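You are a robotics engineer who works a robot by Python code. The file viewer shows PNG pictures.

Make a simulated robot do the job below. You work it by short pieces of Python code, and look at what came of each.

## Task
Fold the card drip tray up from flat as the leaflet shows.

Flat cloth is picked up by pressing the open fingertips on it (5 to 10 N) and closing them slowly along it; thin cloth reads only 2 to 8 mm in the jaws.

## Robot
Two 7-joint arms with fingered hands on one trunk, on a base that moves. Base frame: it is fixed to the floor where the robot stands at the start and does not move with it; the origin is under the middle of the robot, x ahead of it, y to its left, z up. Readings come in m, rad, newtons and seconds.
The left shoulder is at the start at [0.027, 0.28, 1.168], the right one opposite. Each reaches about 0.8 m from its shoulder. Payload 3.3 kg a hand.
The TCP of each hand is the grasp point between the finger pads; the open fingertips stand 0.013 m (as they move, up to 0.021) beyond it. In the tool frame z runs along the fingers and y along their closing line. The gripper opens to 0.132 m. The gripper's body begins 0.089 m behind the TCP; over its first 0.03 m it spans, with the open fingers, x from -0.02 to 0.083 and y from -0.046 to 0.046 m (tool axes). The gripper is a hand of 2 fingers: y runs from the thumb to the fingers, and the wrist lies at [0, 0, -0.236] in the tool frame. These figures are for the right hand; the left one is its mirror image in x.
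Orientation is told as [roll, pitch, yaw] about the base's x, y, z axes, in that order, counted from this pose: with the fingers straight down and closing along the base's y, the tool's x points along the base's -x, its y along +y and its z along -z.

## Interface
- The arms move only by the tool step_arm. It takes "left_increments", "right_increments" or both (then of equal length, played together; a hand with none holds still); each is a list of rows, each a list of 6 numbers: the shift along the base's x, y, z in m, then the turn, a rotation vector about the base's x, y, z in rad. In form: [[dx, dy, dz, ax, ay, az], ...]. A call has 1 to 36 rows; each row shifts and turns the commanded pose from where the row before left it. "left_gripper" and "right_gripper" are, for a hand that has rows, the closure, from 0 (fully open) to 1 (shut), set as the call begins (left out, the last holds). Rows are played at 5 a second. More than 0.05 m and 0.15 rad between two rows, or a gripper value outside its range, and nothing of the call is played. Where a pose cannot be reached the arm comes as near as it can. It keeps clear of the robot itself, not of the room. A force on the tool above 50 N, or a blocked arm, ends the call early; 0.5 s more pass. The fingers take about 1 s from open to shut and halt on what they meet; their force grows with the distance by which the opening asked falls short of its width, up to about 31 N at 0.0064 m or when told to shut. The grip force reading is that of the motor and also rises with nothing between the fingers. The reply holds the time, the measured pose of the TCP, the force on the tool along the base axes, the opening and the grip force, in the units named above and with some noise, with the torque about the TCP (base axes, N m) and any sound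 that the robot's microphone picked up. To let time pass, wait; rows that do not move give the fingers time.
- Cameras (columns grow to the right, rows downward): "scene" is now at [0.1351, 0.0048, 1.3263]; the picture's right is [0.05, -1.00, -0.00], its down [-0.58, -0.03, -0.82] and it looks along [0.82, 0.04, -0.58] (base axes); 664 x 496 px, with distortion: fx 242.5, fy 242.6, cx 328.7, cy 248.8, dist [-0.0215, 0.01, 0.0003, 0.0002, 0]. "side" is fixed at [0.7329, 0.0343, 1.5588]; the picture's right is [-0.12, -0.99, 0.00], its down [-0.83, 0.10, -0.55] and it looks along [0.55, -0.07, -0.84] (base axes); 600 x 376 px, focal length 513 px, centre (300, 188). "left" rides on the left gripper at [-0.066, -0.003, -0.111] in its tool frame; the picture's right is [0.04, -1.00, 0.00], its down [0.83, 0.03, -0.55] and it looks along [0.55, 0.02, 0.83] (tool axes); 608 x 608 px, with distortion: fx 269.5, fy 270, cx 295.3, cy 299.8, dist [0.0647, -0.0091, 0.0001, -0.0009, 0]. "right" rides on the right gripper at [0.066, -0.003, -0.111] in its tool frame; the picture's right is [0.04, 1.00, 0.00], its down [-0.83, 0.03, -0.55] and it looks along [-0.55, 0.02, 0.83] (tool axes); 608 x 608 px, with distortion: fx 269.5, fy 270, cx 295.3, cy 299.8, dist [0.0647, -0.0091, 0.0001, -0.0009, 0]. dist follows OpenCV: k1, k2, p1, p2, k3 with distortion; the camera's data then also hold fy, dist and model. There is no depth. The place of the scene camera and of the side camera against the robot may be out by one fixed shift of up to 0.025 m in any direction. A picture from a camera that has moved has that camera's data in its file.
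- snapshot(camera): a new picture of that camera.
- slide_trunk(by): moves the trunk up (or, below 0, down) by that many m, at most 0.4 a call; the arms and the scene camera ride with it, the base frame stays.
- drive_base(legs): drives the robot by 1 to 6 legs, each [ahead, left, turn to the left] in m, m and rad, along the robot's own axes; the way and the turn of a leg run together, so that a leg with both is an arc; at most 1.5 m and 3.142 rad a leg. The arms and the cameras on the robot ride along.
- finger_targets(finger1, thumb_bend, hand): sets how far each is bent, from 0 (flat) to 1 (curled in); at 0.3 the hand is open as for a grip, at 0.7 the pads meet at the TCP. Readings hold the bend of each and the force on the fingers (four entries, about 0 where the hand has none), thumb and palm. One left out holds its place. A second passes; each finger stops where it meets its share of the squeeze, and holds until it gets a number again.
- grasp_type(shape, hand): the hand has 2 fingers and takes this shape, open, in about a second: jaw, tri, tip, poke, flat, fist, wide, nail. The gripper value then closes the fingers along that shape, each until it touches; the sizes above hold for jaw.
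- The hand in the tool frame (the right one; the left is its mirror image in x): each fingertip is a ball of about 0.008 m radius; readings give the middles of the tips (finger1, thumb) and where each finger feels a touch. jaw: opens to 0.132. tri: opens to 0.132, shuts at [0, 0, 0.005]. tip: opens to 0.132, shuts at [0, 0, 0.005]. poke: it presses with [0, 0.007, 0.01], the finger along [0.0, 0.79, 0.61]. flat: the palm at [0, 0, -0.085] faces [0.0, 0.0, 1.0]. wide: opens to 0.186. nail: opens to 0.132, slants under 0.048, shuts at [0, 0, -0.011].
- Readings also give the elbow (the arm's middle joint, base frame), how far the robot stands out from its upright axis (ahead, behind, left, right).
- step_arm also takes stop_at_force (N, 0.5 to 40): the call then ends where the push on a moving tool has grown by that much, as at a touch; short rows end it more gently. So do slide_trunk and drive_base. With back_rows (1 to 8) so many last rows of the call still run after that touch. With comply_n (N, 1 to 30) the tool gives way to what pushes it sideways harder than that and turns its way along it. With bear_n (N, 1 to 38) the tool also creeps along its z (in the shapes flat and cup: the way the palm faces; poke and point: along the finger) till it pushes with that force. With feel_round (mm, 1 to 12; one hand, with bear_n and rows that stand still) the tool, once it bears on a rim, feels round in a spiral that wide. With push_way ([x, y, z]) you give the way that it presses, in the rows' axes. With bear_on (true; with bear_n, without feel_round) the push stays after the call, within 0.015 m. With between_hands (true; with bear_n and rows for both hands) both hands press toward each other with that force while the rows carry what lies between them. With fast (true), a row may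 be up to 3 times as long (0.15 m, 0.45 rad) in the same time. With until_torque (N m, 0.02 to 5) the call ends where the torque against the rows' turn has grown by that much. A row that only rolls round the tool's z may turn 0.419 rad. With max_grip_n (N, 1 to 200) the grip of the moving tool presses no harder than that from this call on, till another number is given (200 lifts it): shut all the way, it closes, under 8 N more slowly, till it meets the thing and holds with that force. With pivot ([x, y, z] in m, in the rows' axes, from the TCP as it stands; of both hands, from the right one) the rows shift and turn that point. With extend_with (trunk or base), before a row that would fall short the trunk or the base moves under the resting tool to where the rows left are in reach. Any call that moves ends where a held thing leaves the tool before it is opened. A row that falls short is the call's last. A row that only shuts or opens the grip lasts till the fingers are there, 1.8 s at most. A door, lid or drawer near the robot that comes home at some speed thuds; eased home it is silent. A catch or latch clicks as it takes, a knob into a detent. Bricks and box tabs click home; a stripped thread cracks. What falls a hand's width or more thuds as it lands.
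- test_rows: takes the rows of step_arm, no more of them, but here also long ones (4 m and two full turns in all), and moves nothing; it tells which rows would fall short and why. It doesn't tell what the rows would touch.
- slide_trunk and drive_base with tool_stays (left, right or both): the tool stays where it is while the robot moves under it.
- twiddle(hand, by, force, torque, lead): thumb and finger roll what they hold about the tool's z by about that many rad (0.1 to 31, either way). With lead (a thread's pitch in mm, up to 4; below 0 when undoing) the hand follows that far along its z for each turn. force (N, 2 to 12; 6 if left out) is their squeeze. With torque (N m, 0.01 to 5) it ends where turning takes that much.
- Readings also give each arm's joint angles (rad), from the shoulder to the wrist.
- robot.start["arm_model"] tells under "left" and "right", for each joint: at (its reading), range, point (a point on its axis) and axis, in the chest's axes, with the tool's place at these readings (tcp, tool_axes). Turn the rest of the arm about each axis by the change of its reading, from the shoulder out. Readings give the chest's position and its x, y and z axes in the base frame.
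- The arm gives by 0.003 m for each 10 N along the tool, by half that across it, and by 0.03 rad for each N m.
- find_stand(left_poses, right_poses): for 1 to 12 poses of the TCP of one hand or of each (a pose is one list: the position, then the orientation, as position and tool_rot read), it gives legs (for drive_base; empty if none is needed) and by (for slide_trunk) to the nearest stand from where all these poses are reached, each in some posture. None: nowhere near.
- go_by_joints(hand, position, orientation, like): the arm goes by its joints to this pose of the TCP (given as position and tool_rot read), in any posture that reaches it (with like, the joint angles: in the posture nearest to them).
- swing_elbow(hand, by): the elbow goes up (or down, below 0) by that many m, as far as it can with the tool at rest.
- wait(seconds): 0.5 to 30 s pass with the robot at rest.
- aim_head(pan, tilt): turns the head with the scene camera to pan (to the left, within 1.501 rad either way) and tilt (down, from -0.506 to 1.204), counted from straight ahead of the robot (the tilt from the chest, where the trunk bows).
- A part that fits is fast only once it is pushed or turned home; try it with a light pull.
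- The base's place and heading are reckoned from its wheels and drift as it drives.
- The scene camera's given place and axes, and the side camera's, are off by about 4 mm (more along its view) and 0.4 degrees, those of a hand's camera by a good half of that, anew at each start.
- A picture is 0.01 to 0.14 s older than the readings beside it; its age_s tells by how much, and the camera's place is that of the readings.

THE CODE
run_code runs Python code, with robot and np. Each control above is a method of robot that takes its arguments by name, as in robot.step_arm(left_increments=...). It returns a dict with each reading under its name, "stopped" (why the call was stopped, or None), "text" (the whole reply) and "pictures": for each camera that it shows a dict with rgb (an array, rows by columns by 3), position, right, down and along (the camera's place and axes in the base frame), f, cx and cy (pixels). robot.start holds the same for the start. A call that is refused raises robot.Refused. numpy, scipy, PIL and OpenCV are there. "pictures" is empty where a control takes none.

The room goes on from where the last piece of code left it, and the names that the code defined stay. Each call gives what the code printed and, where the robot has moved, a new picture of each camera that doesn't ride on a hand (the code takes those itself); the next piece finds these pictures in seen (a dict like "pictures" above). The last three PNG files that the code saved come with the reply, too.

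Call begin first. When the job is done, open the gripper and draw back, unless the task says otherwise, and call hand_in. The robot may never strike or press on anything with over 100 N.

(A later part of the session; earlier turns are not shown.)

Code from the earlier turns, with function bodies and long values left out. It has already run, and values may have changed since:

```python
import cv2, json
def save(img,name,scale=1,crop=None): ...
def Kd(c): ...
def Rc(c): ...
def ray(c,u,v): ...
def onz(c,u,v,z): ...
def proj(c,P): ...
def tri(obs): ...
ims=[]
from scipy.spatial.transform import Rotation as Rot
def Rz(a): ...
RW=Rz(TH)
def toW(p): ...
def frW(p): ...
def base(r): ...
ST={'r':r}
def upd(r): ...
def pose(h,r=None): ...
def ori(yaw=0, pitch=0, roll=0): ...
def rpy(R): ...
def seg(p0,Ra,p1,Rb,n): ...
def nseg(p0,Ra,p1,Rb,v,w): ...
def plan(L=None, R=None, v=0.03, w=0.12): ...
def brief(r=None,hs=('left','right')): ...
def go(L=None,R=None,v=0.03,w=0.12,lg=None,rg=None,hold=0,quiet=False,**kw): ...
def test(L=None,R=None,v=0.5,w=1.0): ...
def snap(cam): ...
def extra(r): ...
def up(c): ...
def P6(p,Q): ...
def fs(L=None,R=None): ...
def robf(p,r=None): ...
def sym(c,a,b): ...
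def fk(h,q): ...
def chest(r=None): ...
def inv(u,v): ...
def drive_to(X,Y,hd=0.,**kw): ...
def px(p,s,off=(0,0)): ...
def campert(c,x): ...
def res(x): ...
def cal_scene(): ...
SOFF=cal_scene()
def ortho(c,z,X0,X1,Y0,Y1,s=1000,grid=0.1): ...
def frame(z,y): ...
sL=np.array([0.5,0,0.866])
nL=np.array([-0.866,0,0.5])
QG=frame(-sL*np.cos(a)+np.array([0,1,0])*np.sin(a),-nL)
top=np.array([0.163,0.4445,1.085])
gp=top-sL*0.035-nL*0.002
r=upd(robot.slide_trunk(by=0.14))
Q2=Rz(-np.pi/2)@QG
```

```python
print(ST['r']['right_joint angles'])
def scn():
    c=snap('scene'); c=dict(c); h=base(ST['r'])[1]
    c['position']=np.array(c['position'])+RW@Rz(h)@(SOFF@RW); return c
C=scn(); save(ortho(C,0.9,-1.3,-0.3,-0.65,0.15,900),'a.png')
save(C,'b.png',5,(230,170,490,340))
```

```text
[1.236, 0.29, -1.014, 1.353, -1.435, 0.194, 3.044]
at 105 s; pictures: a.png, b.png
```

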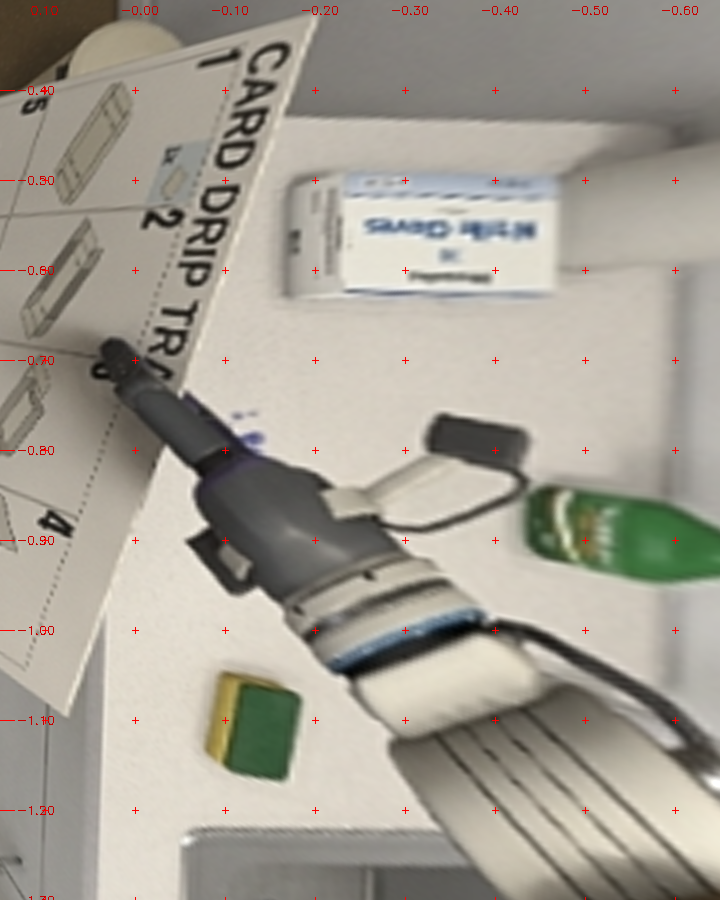

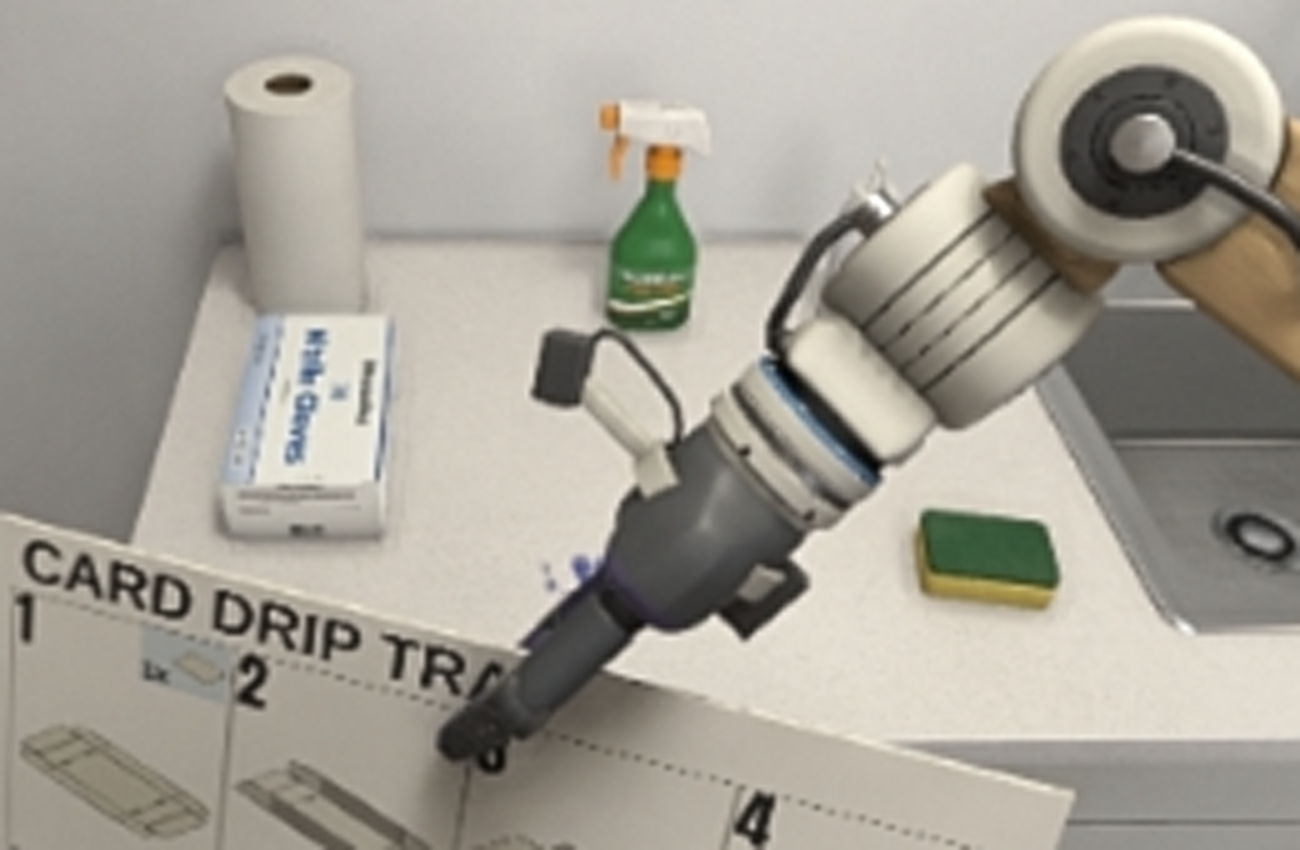

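```python
CMD={}
def cmdpose(h):
    return CMD[h] if CMD.get(h) is not None else pose(h)
def resync(hs=('left','right')):
    r=upd(robot.wait(seconds=0.5))
    for h in hs: CMD[h]=pose(h)
    return r
def plan(L=None,R=None,v=0.03,w=0.12):
    W={h:x for h,x in (('left',L),('right',R)) if x is not None}
    cur={h:cmdpose(h) for h in W}; rows={h:[] for h in W}
    for i in range(len(next(iter(W.values())))):
        tg={}
        for h in W:
            p,Q=W[h][i]; tg[h]=(cur[h][0] if p is None else np.array(p,float),cur[h][1] if Q is None else Q)
        n=max(nseg(*cur[h],*tg[h],v,w) for h in W)
        for h in W: rows[h]+=seg(*cur[h],*tg[h],n); cur[h]=tg[h]
    return rows,cur
class Halt(Exception): pass
def go(L=None,R=None,v=0.03,w=0.12,lg=None,rg=None,hold=0,quiet=False,check=True,soft=False,**kw):
    if isinstance(L,tuple): L=[L]
    if isinstance(R,tuple): R=[R]
    rows,tg=plan(L,R,v,w)
    for h in rows: rows[h]=rows[h]+[[0.]*6]*hold
    n=len(next(iter(rows.values())))
    if check and n<=36:
        t=robot.test_rows(**{h+'_increments':rows[h] for h in rows})
        if 'every row is in reach' not in t['text']: raise Halt('TEST: '+t['text'])
    short=False
    for i in range(0,n,36):
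        a={h+'_increments':rows[h][i:i+36] for h in rows}
        if lg is not None: a['left_gripper']=lg
        if rg is not None: a['right_gripper']=rg
        r=upd(robot.step_arm(**a,**kw)); extra(r)
        short='out of reach' in r['text']
        if r['stopped'] or short: break
    if not quiet: brief(r,tuple(rows))
    for h in rows:
        p,Q=pose(h); e=np.linalg.norm(p-tg[h][0]); ea=Rot.from_matrix(Q@tg[h][1].T).magnitude()
        if r['stopped'] or short or 'bear_n' in kw or 'comply_n' in kw: CMD[h]=(p,Q)
        else:
            CMD[h]=tg[h]
            if e>0.004 or ea>0.03: print('  !! off',h,np.round(p-tg[h][0],4),round(ea,3))
    if (short or r['stopped']) and not soft and 'stop_at_force' not in kw: raise Halt('stopped/short')
    return r
_drive_to=drive_to
def drive_to(*a,**k):
    r=_drive_to(*a,**k); resync(); return r
def trunk(by,**k):
    r=upd(robot.slide_trunk(by=by,**k)); extra(r); resync(); return r
resync()
Q3=Rot.from_euler('x',-10,degrees=True).as_matrix()@Rz(-np.pi/2)@QG
print(Q3[:,2],Q3[:,1])
go(R=([-0.76,0.25,1.21],Q3),v=0.015,w=0.06,hold=3)
C=scn(); save(C,'a.png',3,(200,200,520,496)); save(snap('right'),'b.png',1)
```

```text
[ 0.5736  0.2802 -0.7697] [ 0.     -0.9397 -0.342 ]
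 r p[-0.7598  0.2502  1.2106] z[ 0.58  0.28 -0.77] y[ 0.   -0.94 -0.35] F[ 0.3 -0.1 -2. ] op0.0007 gf31.0 ff[28.2, 0.1, 27.4, 0.1] el[-1.06  0.33  1.43]
 t 107.5 stopped None {'right_touch': [[-0.0001, 0.0025, 0.0038], [-0.0005, -0.0014, 0.0031]]}
at 108 s; pictures: scene, side, a.png, b.png
```

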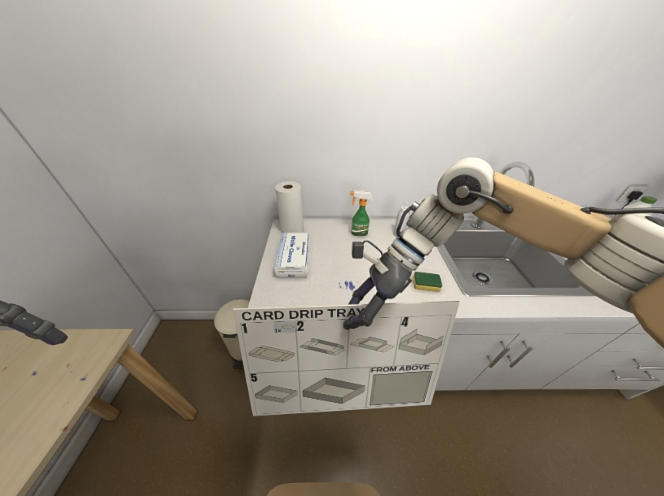

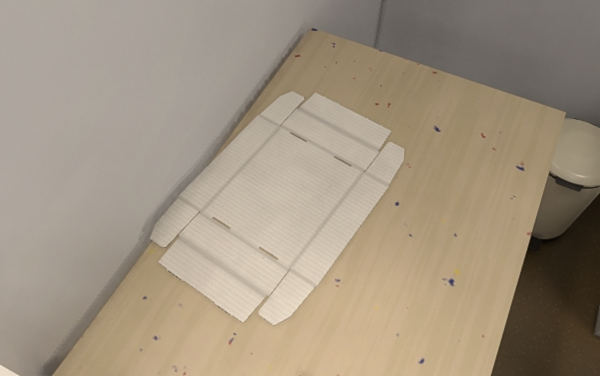

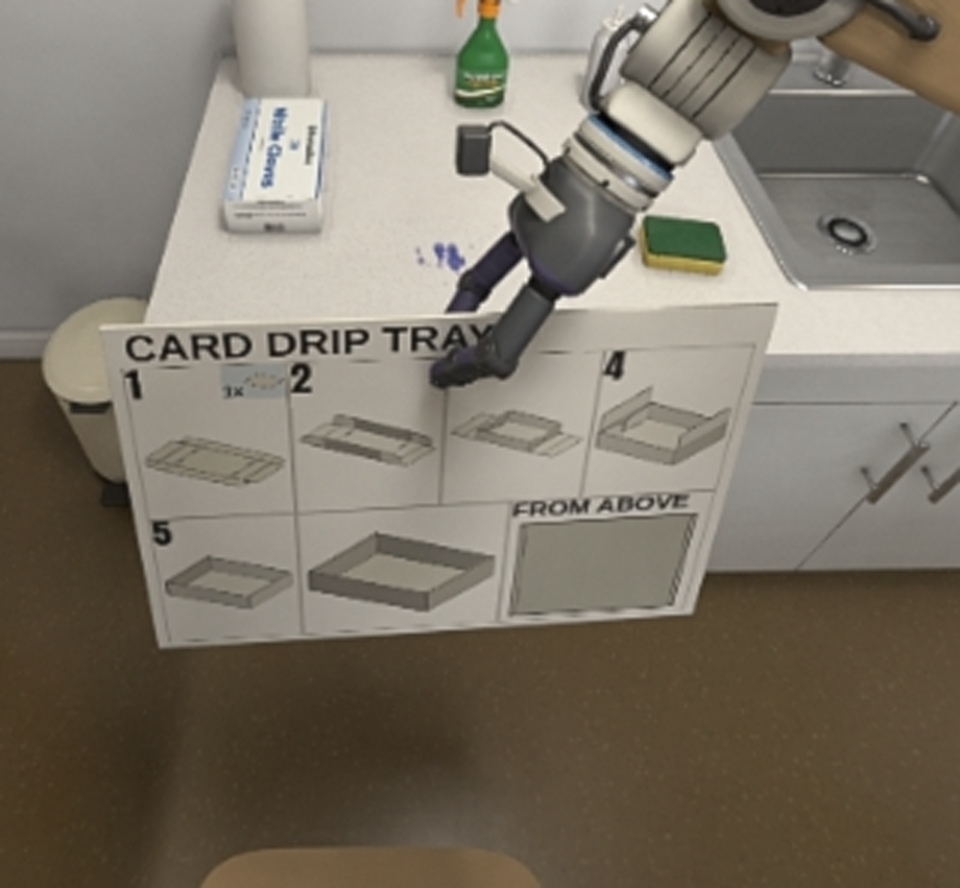

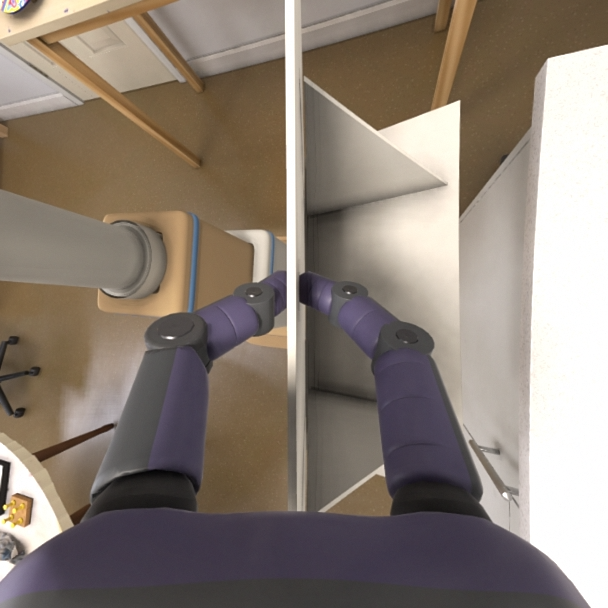

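```python
def pnp(c,obj,uv):
    K,d=Kd(c); ok,rv,tv=cv2.solvePnP(np.array(obj,float),np.array(uv,float),K,d,flags=cv2.SOLVEPNP_SQPNP)
    rv,tv=cv2.solvePnPRefineLM(np.array(obj,float),np.array(uv,float),K,d,rv,tv)
    R=Rc(c)@cv2.Rodrigues(rv)[0]; t=Rc(c)@tv[:,0]+c['position']
    P=np.array(obj)@R.T+t; print('err',np.round(proj(c,P)-uv,1).ravel()); return toW(P)
LOBJ=[[0,0,0],[0.415,0,0],[0.415,0.299,0],[0,0.299,0]]
P=pnp(C,LOBJ,[px(p,3,(200,200)) for p in [(102,326),(777,304),(693,613),(160,648)]]); print(P)
d=P[0]-P[3]; print(np.degrees(np.arctan2(np.hypot(d[0],d[1]),d[2])))
Q3=Rot.from_euler('x',10,degrees=True).as_matrix()@Rz(-np.pi/2)@QG
go(R=([-0.76,0.27,1.21],Q3),v=0.015,w=0.06,hold=3)
C=scn(); save(C,'a.png',3,(200,200,520,496))
```

```text
err [-0.1  0.1  0.2 -0.4 -0.5  0.3  0.3 -0. ]
[[-0.5392  0.2398  1.257 ]
 [-0.9538  0.2259  1.245 ]
 [-0.9484  0.3118  0.9587]
 [-0.5338  0.3258  0.9707]]
16.736805207135447
 r p[-0.7622  0.2692  1.212 ] z[ 0.58  0.52 -0.63] y[-0.   -0.77 -0.64] F[-0.3 -0.2 -2.7] op0.0008 gf30.9 ff[30.2, 0.0, 28.8, 0.0] el[-1.02  0.32  1.46]
 t 110.2 stopped None {'right_touch': [[-0.0012, 0.0012, 0.0047], [0.0008, -0.0012, 0.0033]]}
at 110 s; pictures: scene, side, a.png
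```

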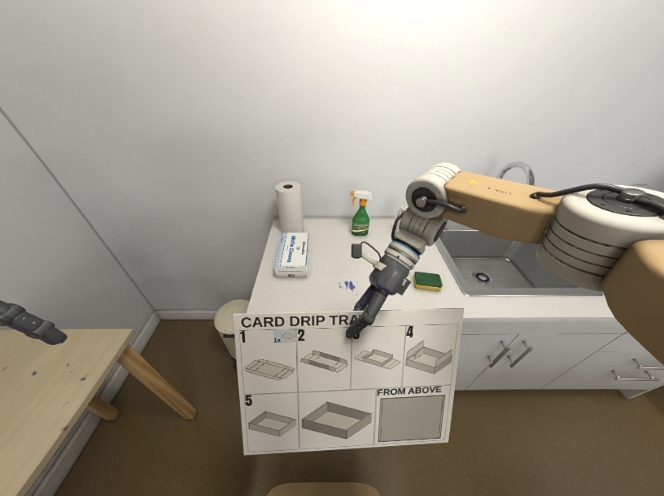

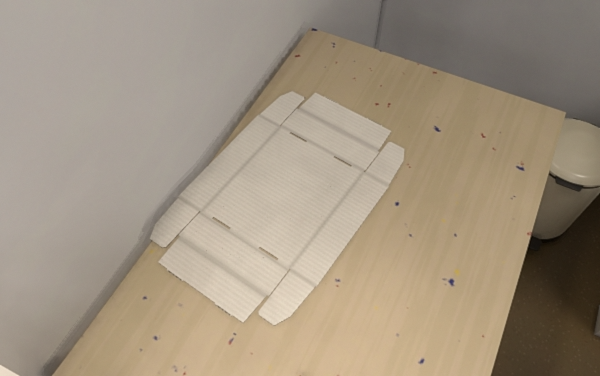

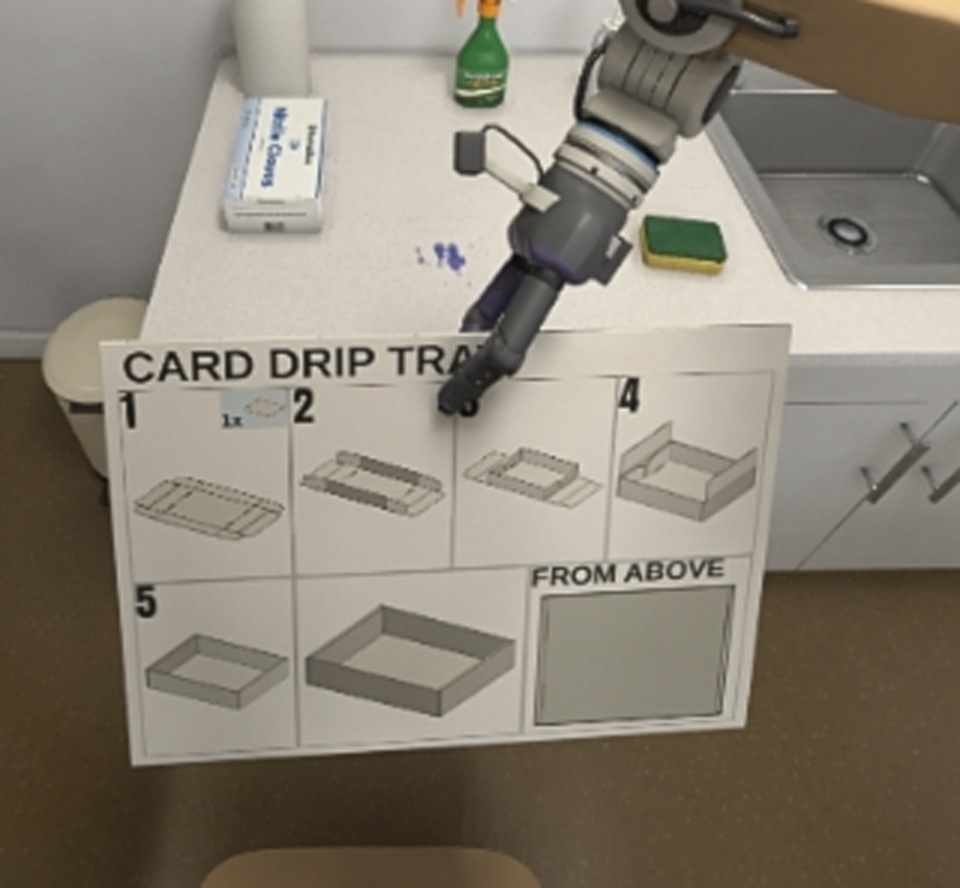

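```python
P=pnp(C,LOBJ,[px(p,3,(200,200)) for p in [(100,343),(790,324),(745,727),(133,766)]]); print(P)
d=P[0]-P[3]; print(np.degrees(np.arctan2(np.hypot(d[0],d[1]),d[2])))
for z in (0.89,0.9,0.91,0.92):
    print(z,[toW(onz(C,*px(p,3,(200,200)),z))[:2] for p in [(900,353),(322,233),(225,233),(641,267)]])
print(toW(tri([(C,*px((322,233),3,(200,200))),(ims[0],*px((330,408),6,(305,70)))])[0]))
```

```text
err [-0.1 -0.1  0.1 -0.1 -0.3  0.2  0.3  0.1]
[[-0.5409  0.2512  1.2563]
 [-0.9556  0.2407  1.2431]
 [-0.9511  0.3892  0.9836]
 [-0.5364  0.3997  0.9968]]
29.785151606389476
0.89 [array([-1.3099,  0.0361]), array([-0.6324, -0.1735]), array([-0.5014, -0.1771]), array([-1.0459, -0.1017])]
0.9 [array([-1.3014,  0.0425]), array([-0.6333, -0.1641]), array([-0.5041, -0.1677]), array([-1.0411, -0.0934])]
0.91 [array([-1.293,  0.049]), array([-0.6342, -0.1548]), array([-0.5068, -0.1583]), array([-1.0363, -0.085 ])]
0.92 [array([-1.2846,  0.0554]), array([-0.6351, -0.1454]), array([-0.5096, -0.1489]), array([-1.0315, -0.0767])]
[-0.6288 -0.1685  0.8988]
at 110 s; pictures: none, as the robot has not moved
```

```python
Q3b=Rot.from_euler('y',1.8,degrees=True).as_matrix()@Rz(np.radians(-1.4))@Q3
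go(R=([-0.80,0.235,1.20],Q3b),v=0.015,w=0.06,hold=1)
drive_to(-0.70,0.32,base(ST['r'])[1])
brief()
C=scn(); save(C,'a.png',3,(200,200,520,496))
```

```text
r p[-0.802   0.2359  1.2015] z[ 0.57  0.51 -0.64] y[-0.04 -0.77 -0.64] F[-0.8 -0.5 -3.1] op0.0008 gf30.5 ff[30.3, 0.0, 29.0, 0.0] el[-0.99  0.32  1.47]
 t 111.4 stopped None {'right_touch': [[-0.0003, 0.0024, 0.0055], [0.0012, -0.0009, 0.0034]]}
base (array([-0.705 ,  0.3265]), np.float64(-1.6001110273767962)) None
 l p[-0.2892  0.036   1.3177] z[ 0.  0. -1.] y[ 1.   -0.03  0.  ] F[-0.  -0.5 -0.4] op0.1319 gf0.1 ff[0.1, 0.0, 0.1, 0.1] el[-0.18  0.22  1.62]
 r p[-0.8052 -0.0587  1.2017] z[ 0.57  0.51 -0.64] y[-0.04 -0.77 -0.64] F[ 0.6 -0.5 -1.9] op0.0008 gf30.9 ff[30.2, 0.0, 28.8, 0.0] el[-1.    0.02  1.48]
 t 114.7 stopped None {'right_touch': [[-0.0013, 0.0026, 0.0045], [0.0007, -0.0013, 0.0034]]}
at 115 s; pictures: scene, side, a.png
```

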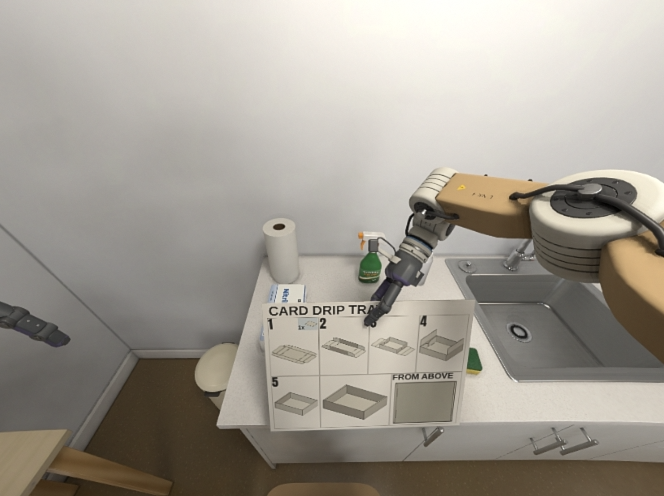

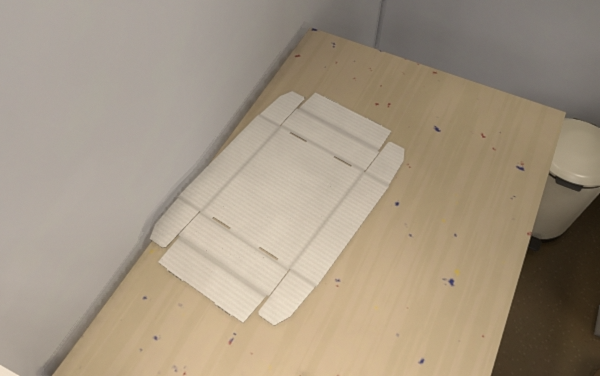

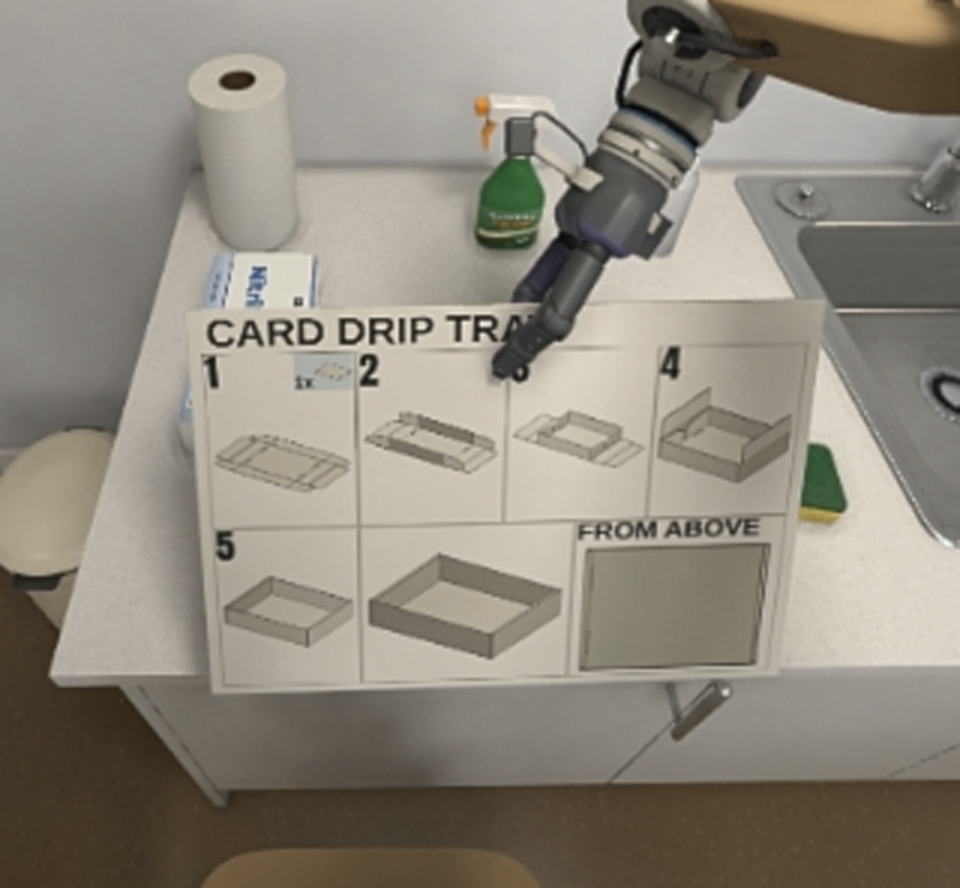

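```python
P=pnp(C,LOBJ,[px(p,3,(200,200)) for p in [(188,311),(824,299),(778,673),(212,693)]]); print(P)
print([toW(onz(C,*px(p,3,(200,200)),0.9))[:2] for p in [(52,672),(900,665),(838,523)]])
cr=snap('right'); save(cr,'a.png',1.5)
```

```text
err [-0.3 -0.2  0.2 -0.3 -0.7  0.4  0.8  0.2]
[[-0.5841 -0.0819  1.2402]
 [-0.9991 -0.0813  1.2369]
 [-0.9968  0.0617  0.9743]
 [-0.5818  0.0611  0.9776]]
[array([-0.4304,  0.025 ]), array([-1.1375,  0.042 ]), array([-1.143, -0.072])]
at 115 s; pictures: a.png
```

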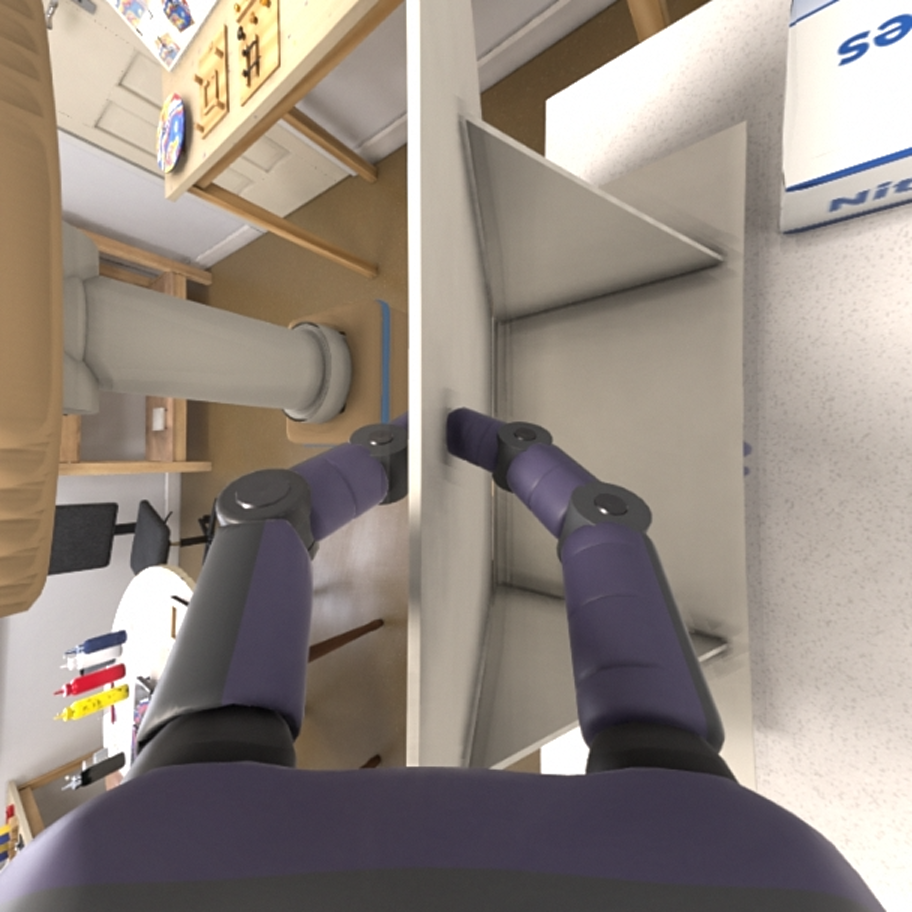

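```python
trunk(-0.05)
p,Q=cmdpose('right'); 
go(R=(p+[0,-0.008,-0.005],Q),v=0.005,hold=3)
p,Q=cmdpose('right')
r=go(R=(p+[0,0,-0.032],Q),v=0.0015,stop_at_force=3.0,hold=3)
r=upd(robot.wait(seconds=0.7)); brief(r,('right',))
save(snap('right'),'a.png',1.2)
```

```text
r p[-0.8048 -0.068   1.1469] z[ 0.57  0.51 -0.65] y[-0.04 -0.77 -0.64] F[ 0.3  0.3 -2.8] op0.0007 gf31.0 ff[30.2, 0.1, 29.0, 0.1] el[-0.98  0.02  1.42]
 t 118.3 stopped None {'right_touch': [[-0.0008, 0.0037, 0.0045], [0.0004, -0.0014, 0.0028]]}
  >> stopped in row 5 (right hand): the force on the tool changed by as much as was asked; the commanded pose now lies on the row's line, as far along as the tool got
 r p[-0.8045 -0.0672  1.1424] z[ 0.57  0.51 -0.65] y[-0.04 -0.77 -0.64] F[-0.4  0.4 -1.4] op0.0006 gf31.0 ff[29.8, 0.1, 29.4, 0.0] el[-0.98  0.02  1.42]
 t 119.7 stopped stopped in row 5 (right hand): the force on the tool changed by as much as was asked; the commanded pose now lies on the row's line, as far along as the tool got {'right_touch': [[-0.0013, 0.0018, 0.0051], [0.0017, -0.0012, 0.0031]]}
 r p[-0.8045 -0.0672  1.1425] z[ 0.57  0.51 -0.65] y[-0.04 -0.77 -0.64] F[-0.9 -0.7 -1.5] op0.0006 gf30.6 ff[30.1, 0.0, 29.2, 0.1] el[-0.98  0.02  1.42]
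 t 120.4 stopped None {'right_touch': [[-0.0012, 0.0023, 0.0053], [0.001, -0.0012, 0.0031]]}
at 120 s; pictures: scene, side, a.png
```

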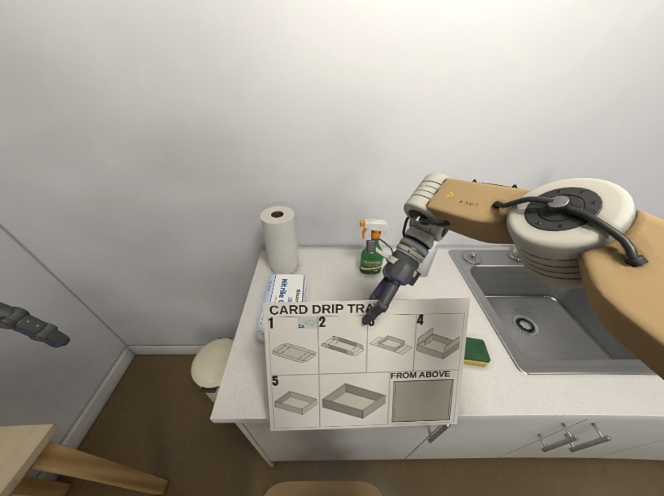

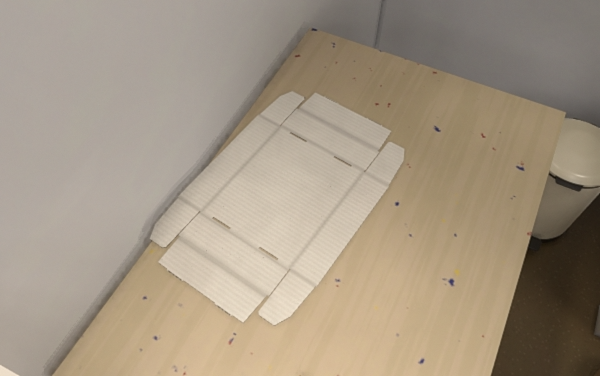

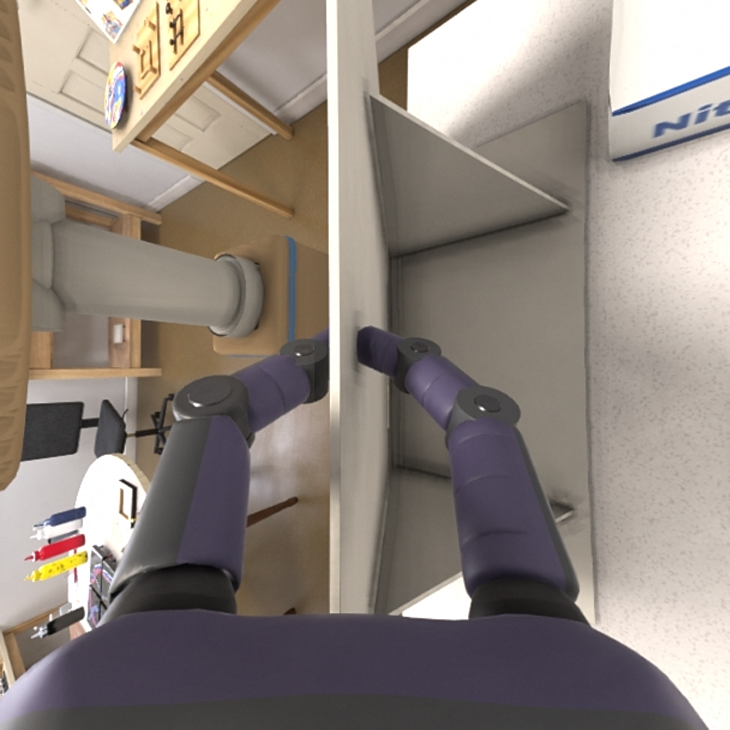

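```python
for i in range(8):
    p,Q=cmdpose('right')
    r=go(R=(p+[0,0,-0.002],Q),hold=4,quiet=True); F=np.array(r['right_wrist_force'])@RW
    print(pose('right')[0],F)
    if F[2]>0.8: break
save(snap('right'),'a.png',1.2)
```

```text
[-0.8047 -0.0675  1.1422] [1.198  1.6324 2.8   ]
at 122 s; pictures: scene, side, a.png
```

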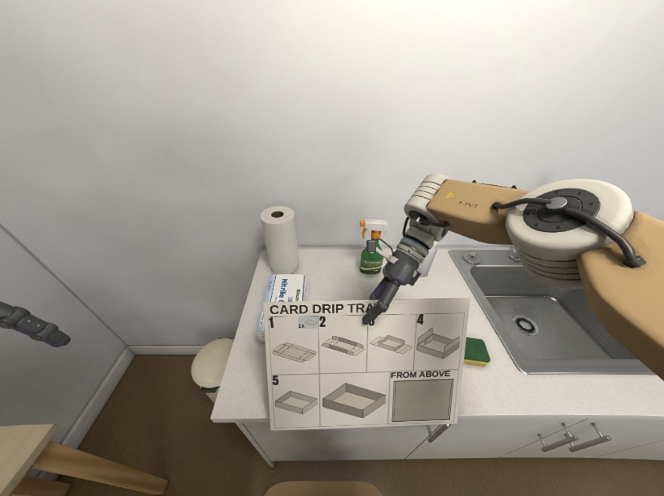

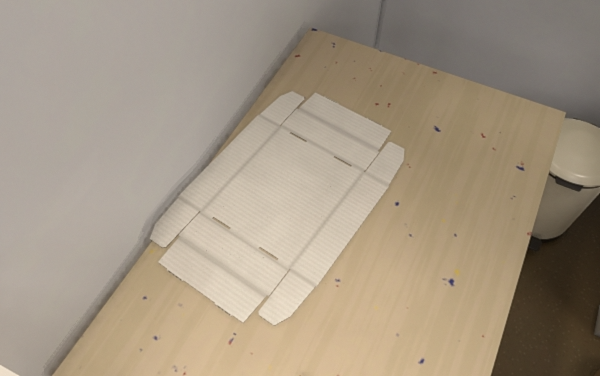

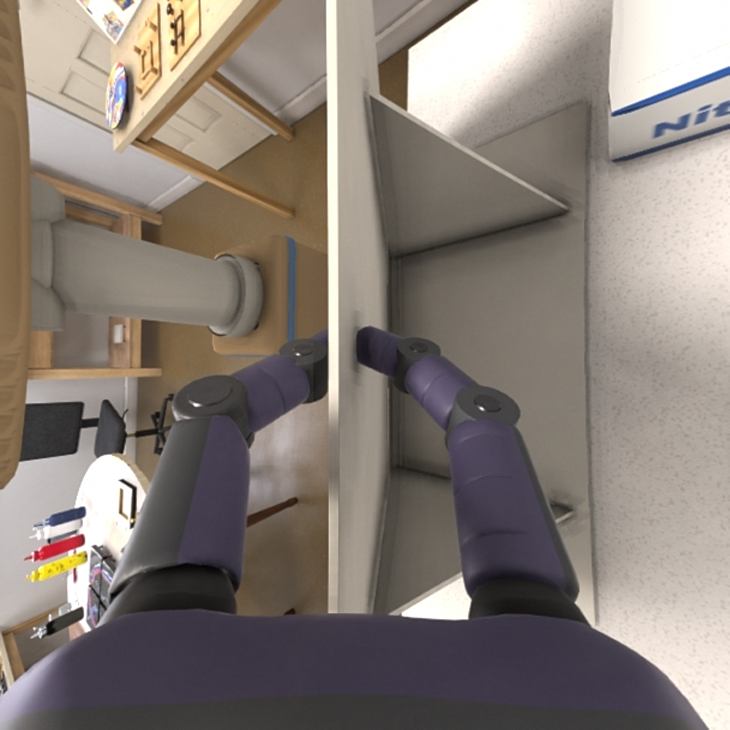

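```python
p,Q=cmdpose('right')
go(R=(p,Q),rg=0.85,hold=4); go(R=(p,Q),rg=0.4,hold=3)
COUNTER_GRIP=(p.copy(),Q.copy(),base(ST['r']),ST['r']['chest position'][2])
go(R=(p+np.array([0,-0.5,0.866])*0.09,Q),v=0.015,hold=1)
C=scn(); COUNTER_PIC=C; save(C,'a.png',3,(200,200,520,496))
```

```text
r p[-0.8037 -0.0687  1.1434] z[ 0.57  0.51 -0.65] y[-0.04 -0.77 -0.64] F[0.8 0.3 0.1] op0.0189 gf0.0 ff[0.0, 0.1, 0.0, 0.0] el[-0.98  0.02  1.42]
 t 124.2 stopped None {}
 r p[-0.8037 -0.0687  1.1434] z[ 0.57  0.51 -0.65] y[-0.04 -0.77 -0.64] F[ 0.4 -0.2  0.6] op0.0794 gf0.2 ff[0.0, 0.1, 0.1, 0.1] el[-0.98  0.02  1.42]
 t 125.8 stopped None {}
 r p[-0.8054 -0.1117  1.2194] z[ 0.57  0.51 -0.65] y[-0.04 -0.77 -0.64] F[ 0.2 -0.1  0. ] op0.0794 gf0.2 ff[0.0, 0.0, 0.0, 0.0] el[-0.96  0.02  1.43]
 t 128.1 stopped None {}
at 128 s; pictures: scene, side, a.png
```

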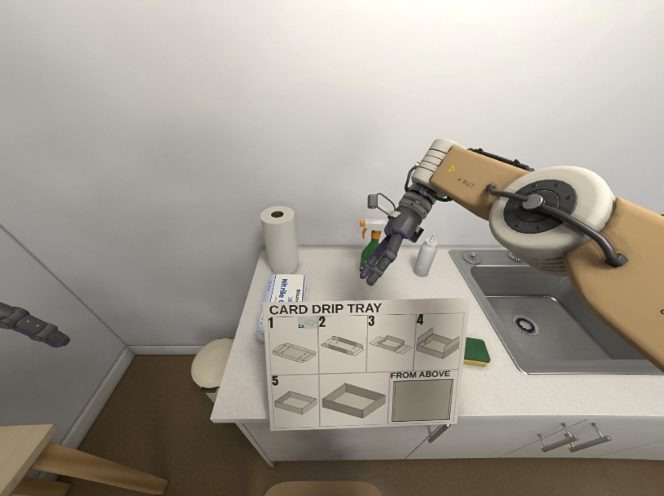

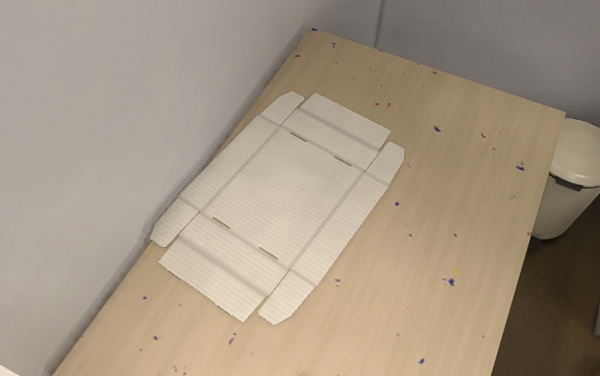

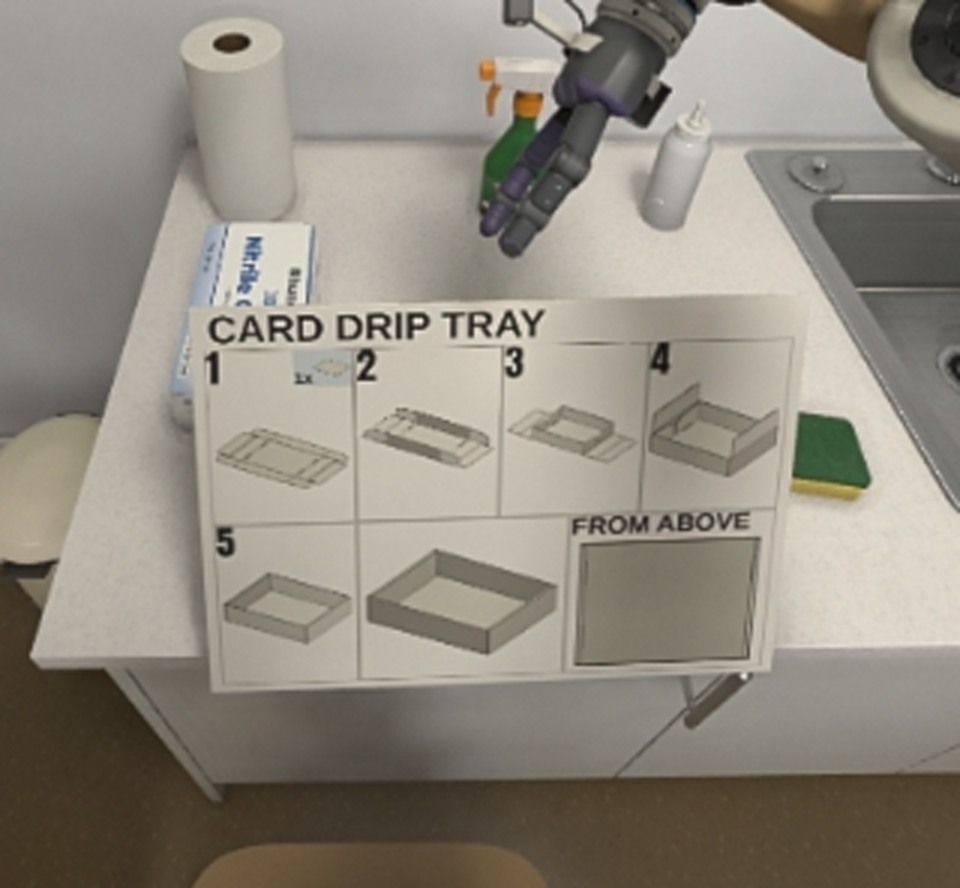

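```python
trunk(0.05)
p,Q=cmdpose('right'); go(R=(p+[0,0.02,0.02],Q))
drive_to(-0.68,0.66,base(ST['r'])[1])
go(R=([-0.9,0.30,1.27],ori(-90,0)))
drive_to(-0.68,0.66,0.)
drive_to(-0.22,0.40,0.)
brief(); print(ST['r']['right_joint angles'])
```

```text
r p[-0.8052 -0.0918  1.2905] z[ 0.57  0.51 -0.65] y[-0.04 -0.77 -0.64] F[ 0.8 -0.1 -0.7] op0.0794 gf0.0 ff[0.1, 0.0, 0.1, 0.0] el[-0.97  0.03  1.52]
 t 130.6 stopped None {}
base (array([-0.6799,  0.6569]), np.float64(-1.6001110273767962)) None
Traceback (most recent call last):
  File "code36", line 5, in <module>
    go(R=([-0.9,0.30,1.27],ori(-90,0)))
    ~~^^^^^^^^^^^^^^^^^^^^^^^^^^^^^^^^^
  File "code28", line 28, in go
    if 'every row is in reach' not in t['text']: raise Halt('TEST: '+t['text'])
                                                 ^^^^^^^^^^^^^^^^^^^^^^^^^^^^^^
Halt: TEST: right hand would fall short: row 5, 6 (row 5: joint 3 at its end (1 is at the shoulder); short by 0.008 m and 0.105 rad; another posture of the arm reaches the last pose; with extend_with the robot looks for a place from which the rows are in reach)
right fingertips at the last pose, as now bent (base frame): [[0.616, -1.098, 1.264], [0.563, -1.178, 1.265]]
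at 134 s; pictures: scene, side
```

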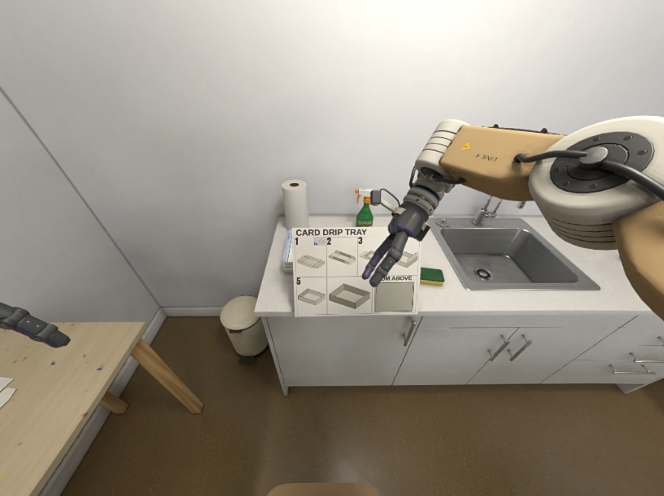

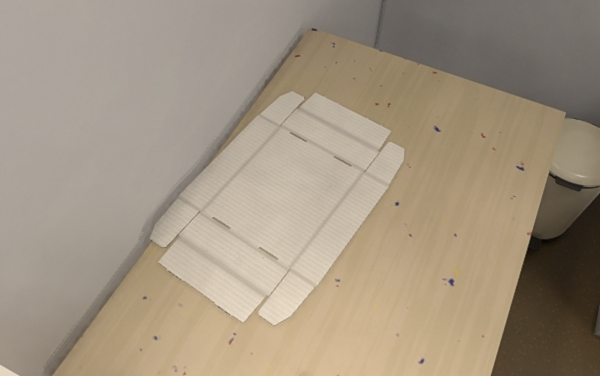

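```python
drive_to(-0.68,0.66,0.)
def goj(h,p,Q,like=None):
    a=dict(hand=h,position=[float(x) for x in frW(p)],orientation=[float(x) for x in rpy(Q)])
    if like is not None: a['like']=[float(x) for x in like]
    r=upd(robot.go_by_joints(**a)); extra(r); resync((h,)); 
    if np.linalg.norm(pose(h)[0]-p)<0.004: CMD[h]=(np.array(p,float),Q)
    brief(None,(h,)); print(ST['r'][h+'_joint angles'])
b=base(ST['r'])[0]
goj('right',np.array([b[0]+0.37,b[1]-0.22,1.25]),ori(0,0),like=[2.2,0.3,-1.8,1.6,-1.3,0.5,1.4])
drive_to(-0.22,0.40,0.)
brief()
```

```text
base (array([-0.6739,  0.6608]), np.float64(0.023888972623203775)) None
 r p[-0.3047  0.4404  1.2496] z[-0.  0. -1.] y[0. 1. 0.] F[ 0.8 -0.2 -0.6] op0.0794 gf0.0 ff[0.0, 0.0, 0.0, 0.0] el[-0.42  0.27  1.62]
 t 142.2 stopped None {}
[2.203, 0.476, -2.126, 1.95, -1.143, 0.431, 1.433]
base (array([-0.2242,  0.3953]), np.float64(0.0018889726232037551)) None
 l p[0.0501 0.8199 1.3186] z[ 0. -0. -1.] y[-0.01  1.   -0.  ] F[-0.4  0.4 -0.1] op0.1319 gf0.0 ff[0.1, 0.0, 0.1, 0.1] el[-0.14  0.92  1.62]
 r p[0.1409 0.1714 1.2502] z[-0.  0. -1.] y[0.02 1.   0.  ] F[ 0.4 -0.  -0.3] op0.0794 gf0.0 ff[0.0, 0.0, 0.1, 0.0] el[0.02 0.   1.62]
 t 147.2 stopped None {}
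at 147 s; pictures: scene, side
```

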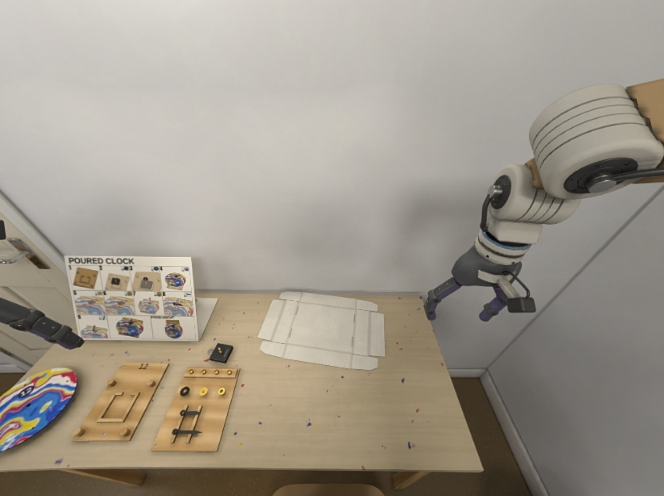

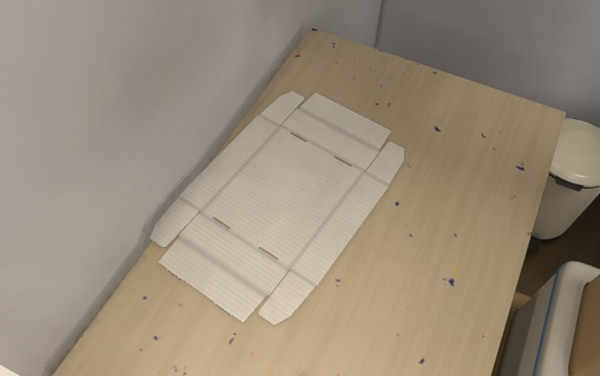

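```python
drive_to(-0.22,0.37,0.)
trunk(-0.24)
r=upd(robot.aim_head(pan=0,tilt=0.85))
go(L=([0.12,0.66,1.08],ori(0,20)),R=([0.12,0.10,1.05],ori(0,0)),rg=0.0)
V=[]
V.append(('scene',snap('scene')))
go(L=([0.22,0.50,1.02],ori(0,35)),hold=2); V.append(('left',snap('left')))
go(L=([0.32,0.42,1.0],ori(0,45)),hold=2); V.append(('left',snap('left')))
go(L=([0.12,0.66,1.08],ori(0,20)))
go(R=([0.16,0.22,1.0],ori(0,-10)),hold=2); V.append(('right',snap('right')))
go(R=([0.16,0.25,1.03],ori(-90,10,25)),hold=2); V.append(('right',snap('right')))
go(R=([0.12,0.10,1.05],ori(0,0)),hold=2); V.append(('right',snap('right')))
save(np.vstack([np.hstack([V[1][1]['rgb'],V[2][1]['rgb']]),np.hstack([V[3][1]['rgb'],V[4][1]['rgb']])]),'a.png')
```

```text
base (array([-0.2193,  0.3732]), np.float64(0.003888972623203757)) None
 l p[0.1185 0.6621 1.0794] z[ 0.34  0.   -0.94] y[0. 1. 0.] F[ 0.9  0.  -0.3] op0.1319 gf0.0 ff[0.1, 0.0, 0.0, 0.0] el[-0.07  0.84  1.41]
 r p[0.1193 0.099  1.0506] z[-0.  0. -1.] y[0. 1. 0.] F[ 0.3 -0.1  0.3] op0.1313 gf0.1 ff[0.0, 0.0, 0.0, 0.0] el[-0.01 -0.07  1.39]
 t 155.9 stopped None {}
 l p[0.2203 0.4985 1.0214] z[ 0.57  0.   -0.82] y[-0.  1.  0.] F[-0.  -0.4  0.4] op0.1319 gf0.1 ff[0.0, 0.1, 0.0, 0.0] el[0.05 0.66 1.39]
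 t 157.9 stopped None {}
 l p[0.3194 0.417  0.9993] z[ 0.71  0.01 -0.71] y[-0.    1.    0.01] F[-1.1 -0.2  0.1] op0.1319 gf0.2 ff[0.0, 0.0, 0.0, 0.0] el[0.06 0.57 1.33]
 t 159.5 stopped None {}
 l p[0.1194 0.6573 1.0796] z[ 0.34 -0.   -0.94] y[-0.  1. -0.] F[ 0.1 -0.1 -0.3] op0.1319 gf0.1 ff[0.1, 0.1, 0.0, 0.0] el[-0.06  0.85  1.4 ]
 t 162.3 stopped None {}
 r p[0.1578 0.2215 0.9986] z[-0.17  0.01 -0.99] y[0.   1.   0.01] F[-0.3 -0.4 -0.5] op0.1313 gf0.0 ff[0.0, 0.1, 0.0, 0.0] el[0.07 0.07 1.36]
 t 164.0 stopped None {}
 r p[0.1617 0.249  1.0281] z[ 0.17  0.42 -0.89] y[ 0.99 -0.05  0.16] F[ 0.1 -0.4  0.1] op0.1313 gf0.1 ff[0.0, 0.1, 0.0, 0.0] el[ 0.05 -0.06  1.23]
 t 167.4 stopped None {}
 r p[0.1213 0.0963 1.0467] z[-0.   -0.01 -1.  ] y[-0.03  1.   -0.01] F[-0.4 -0.1  0. ] op0.1313 gf0.1 ff[0.0, 0.0, 0.0, 0.0] el[-0.01 -0.06  1.39]
 t 170.8 stopped None {}
  !! off right [ 0.0013 -0.0037 -0.0033] 0.035
at 171 s; pictures: scene, side, a.png
```

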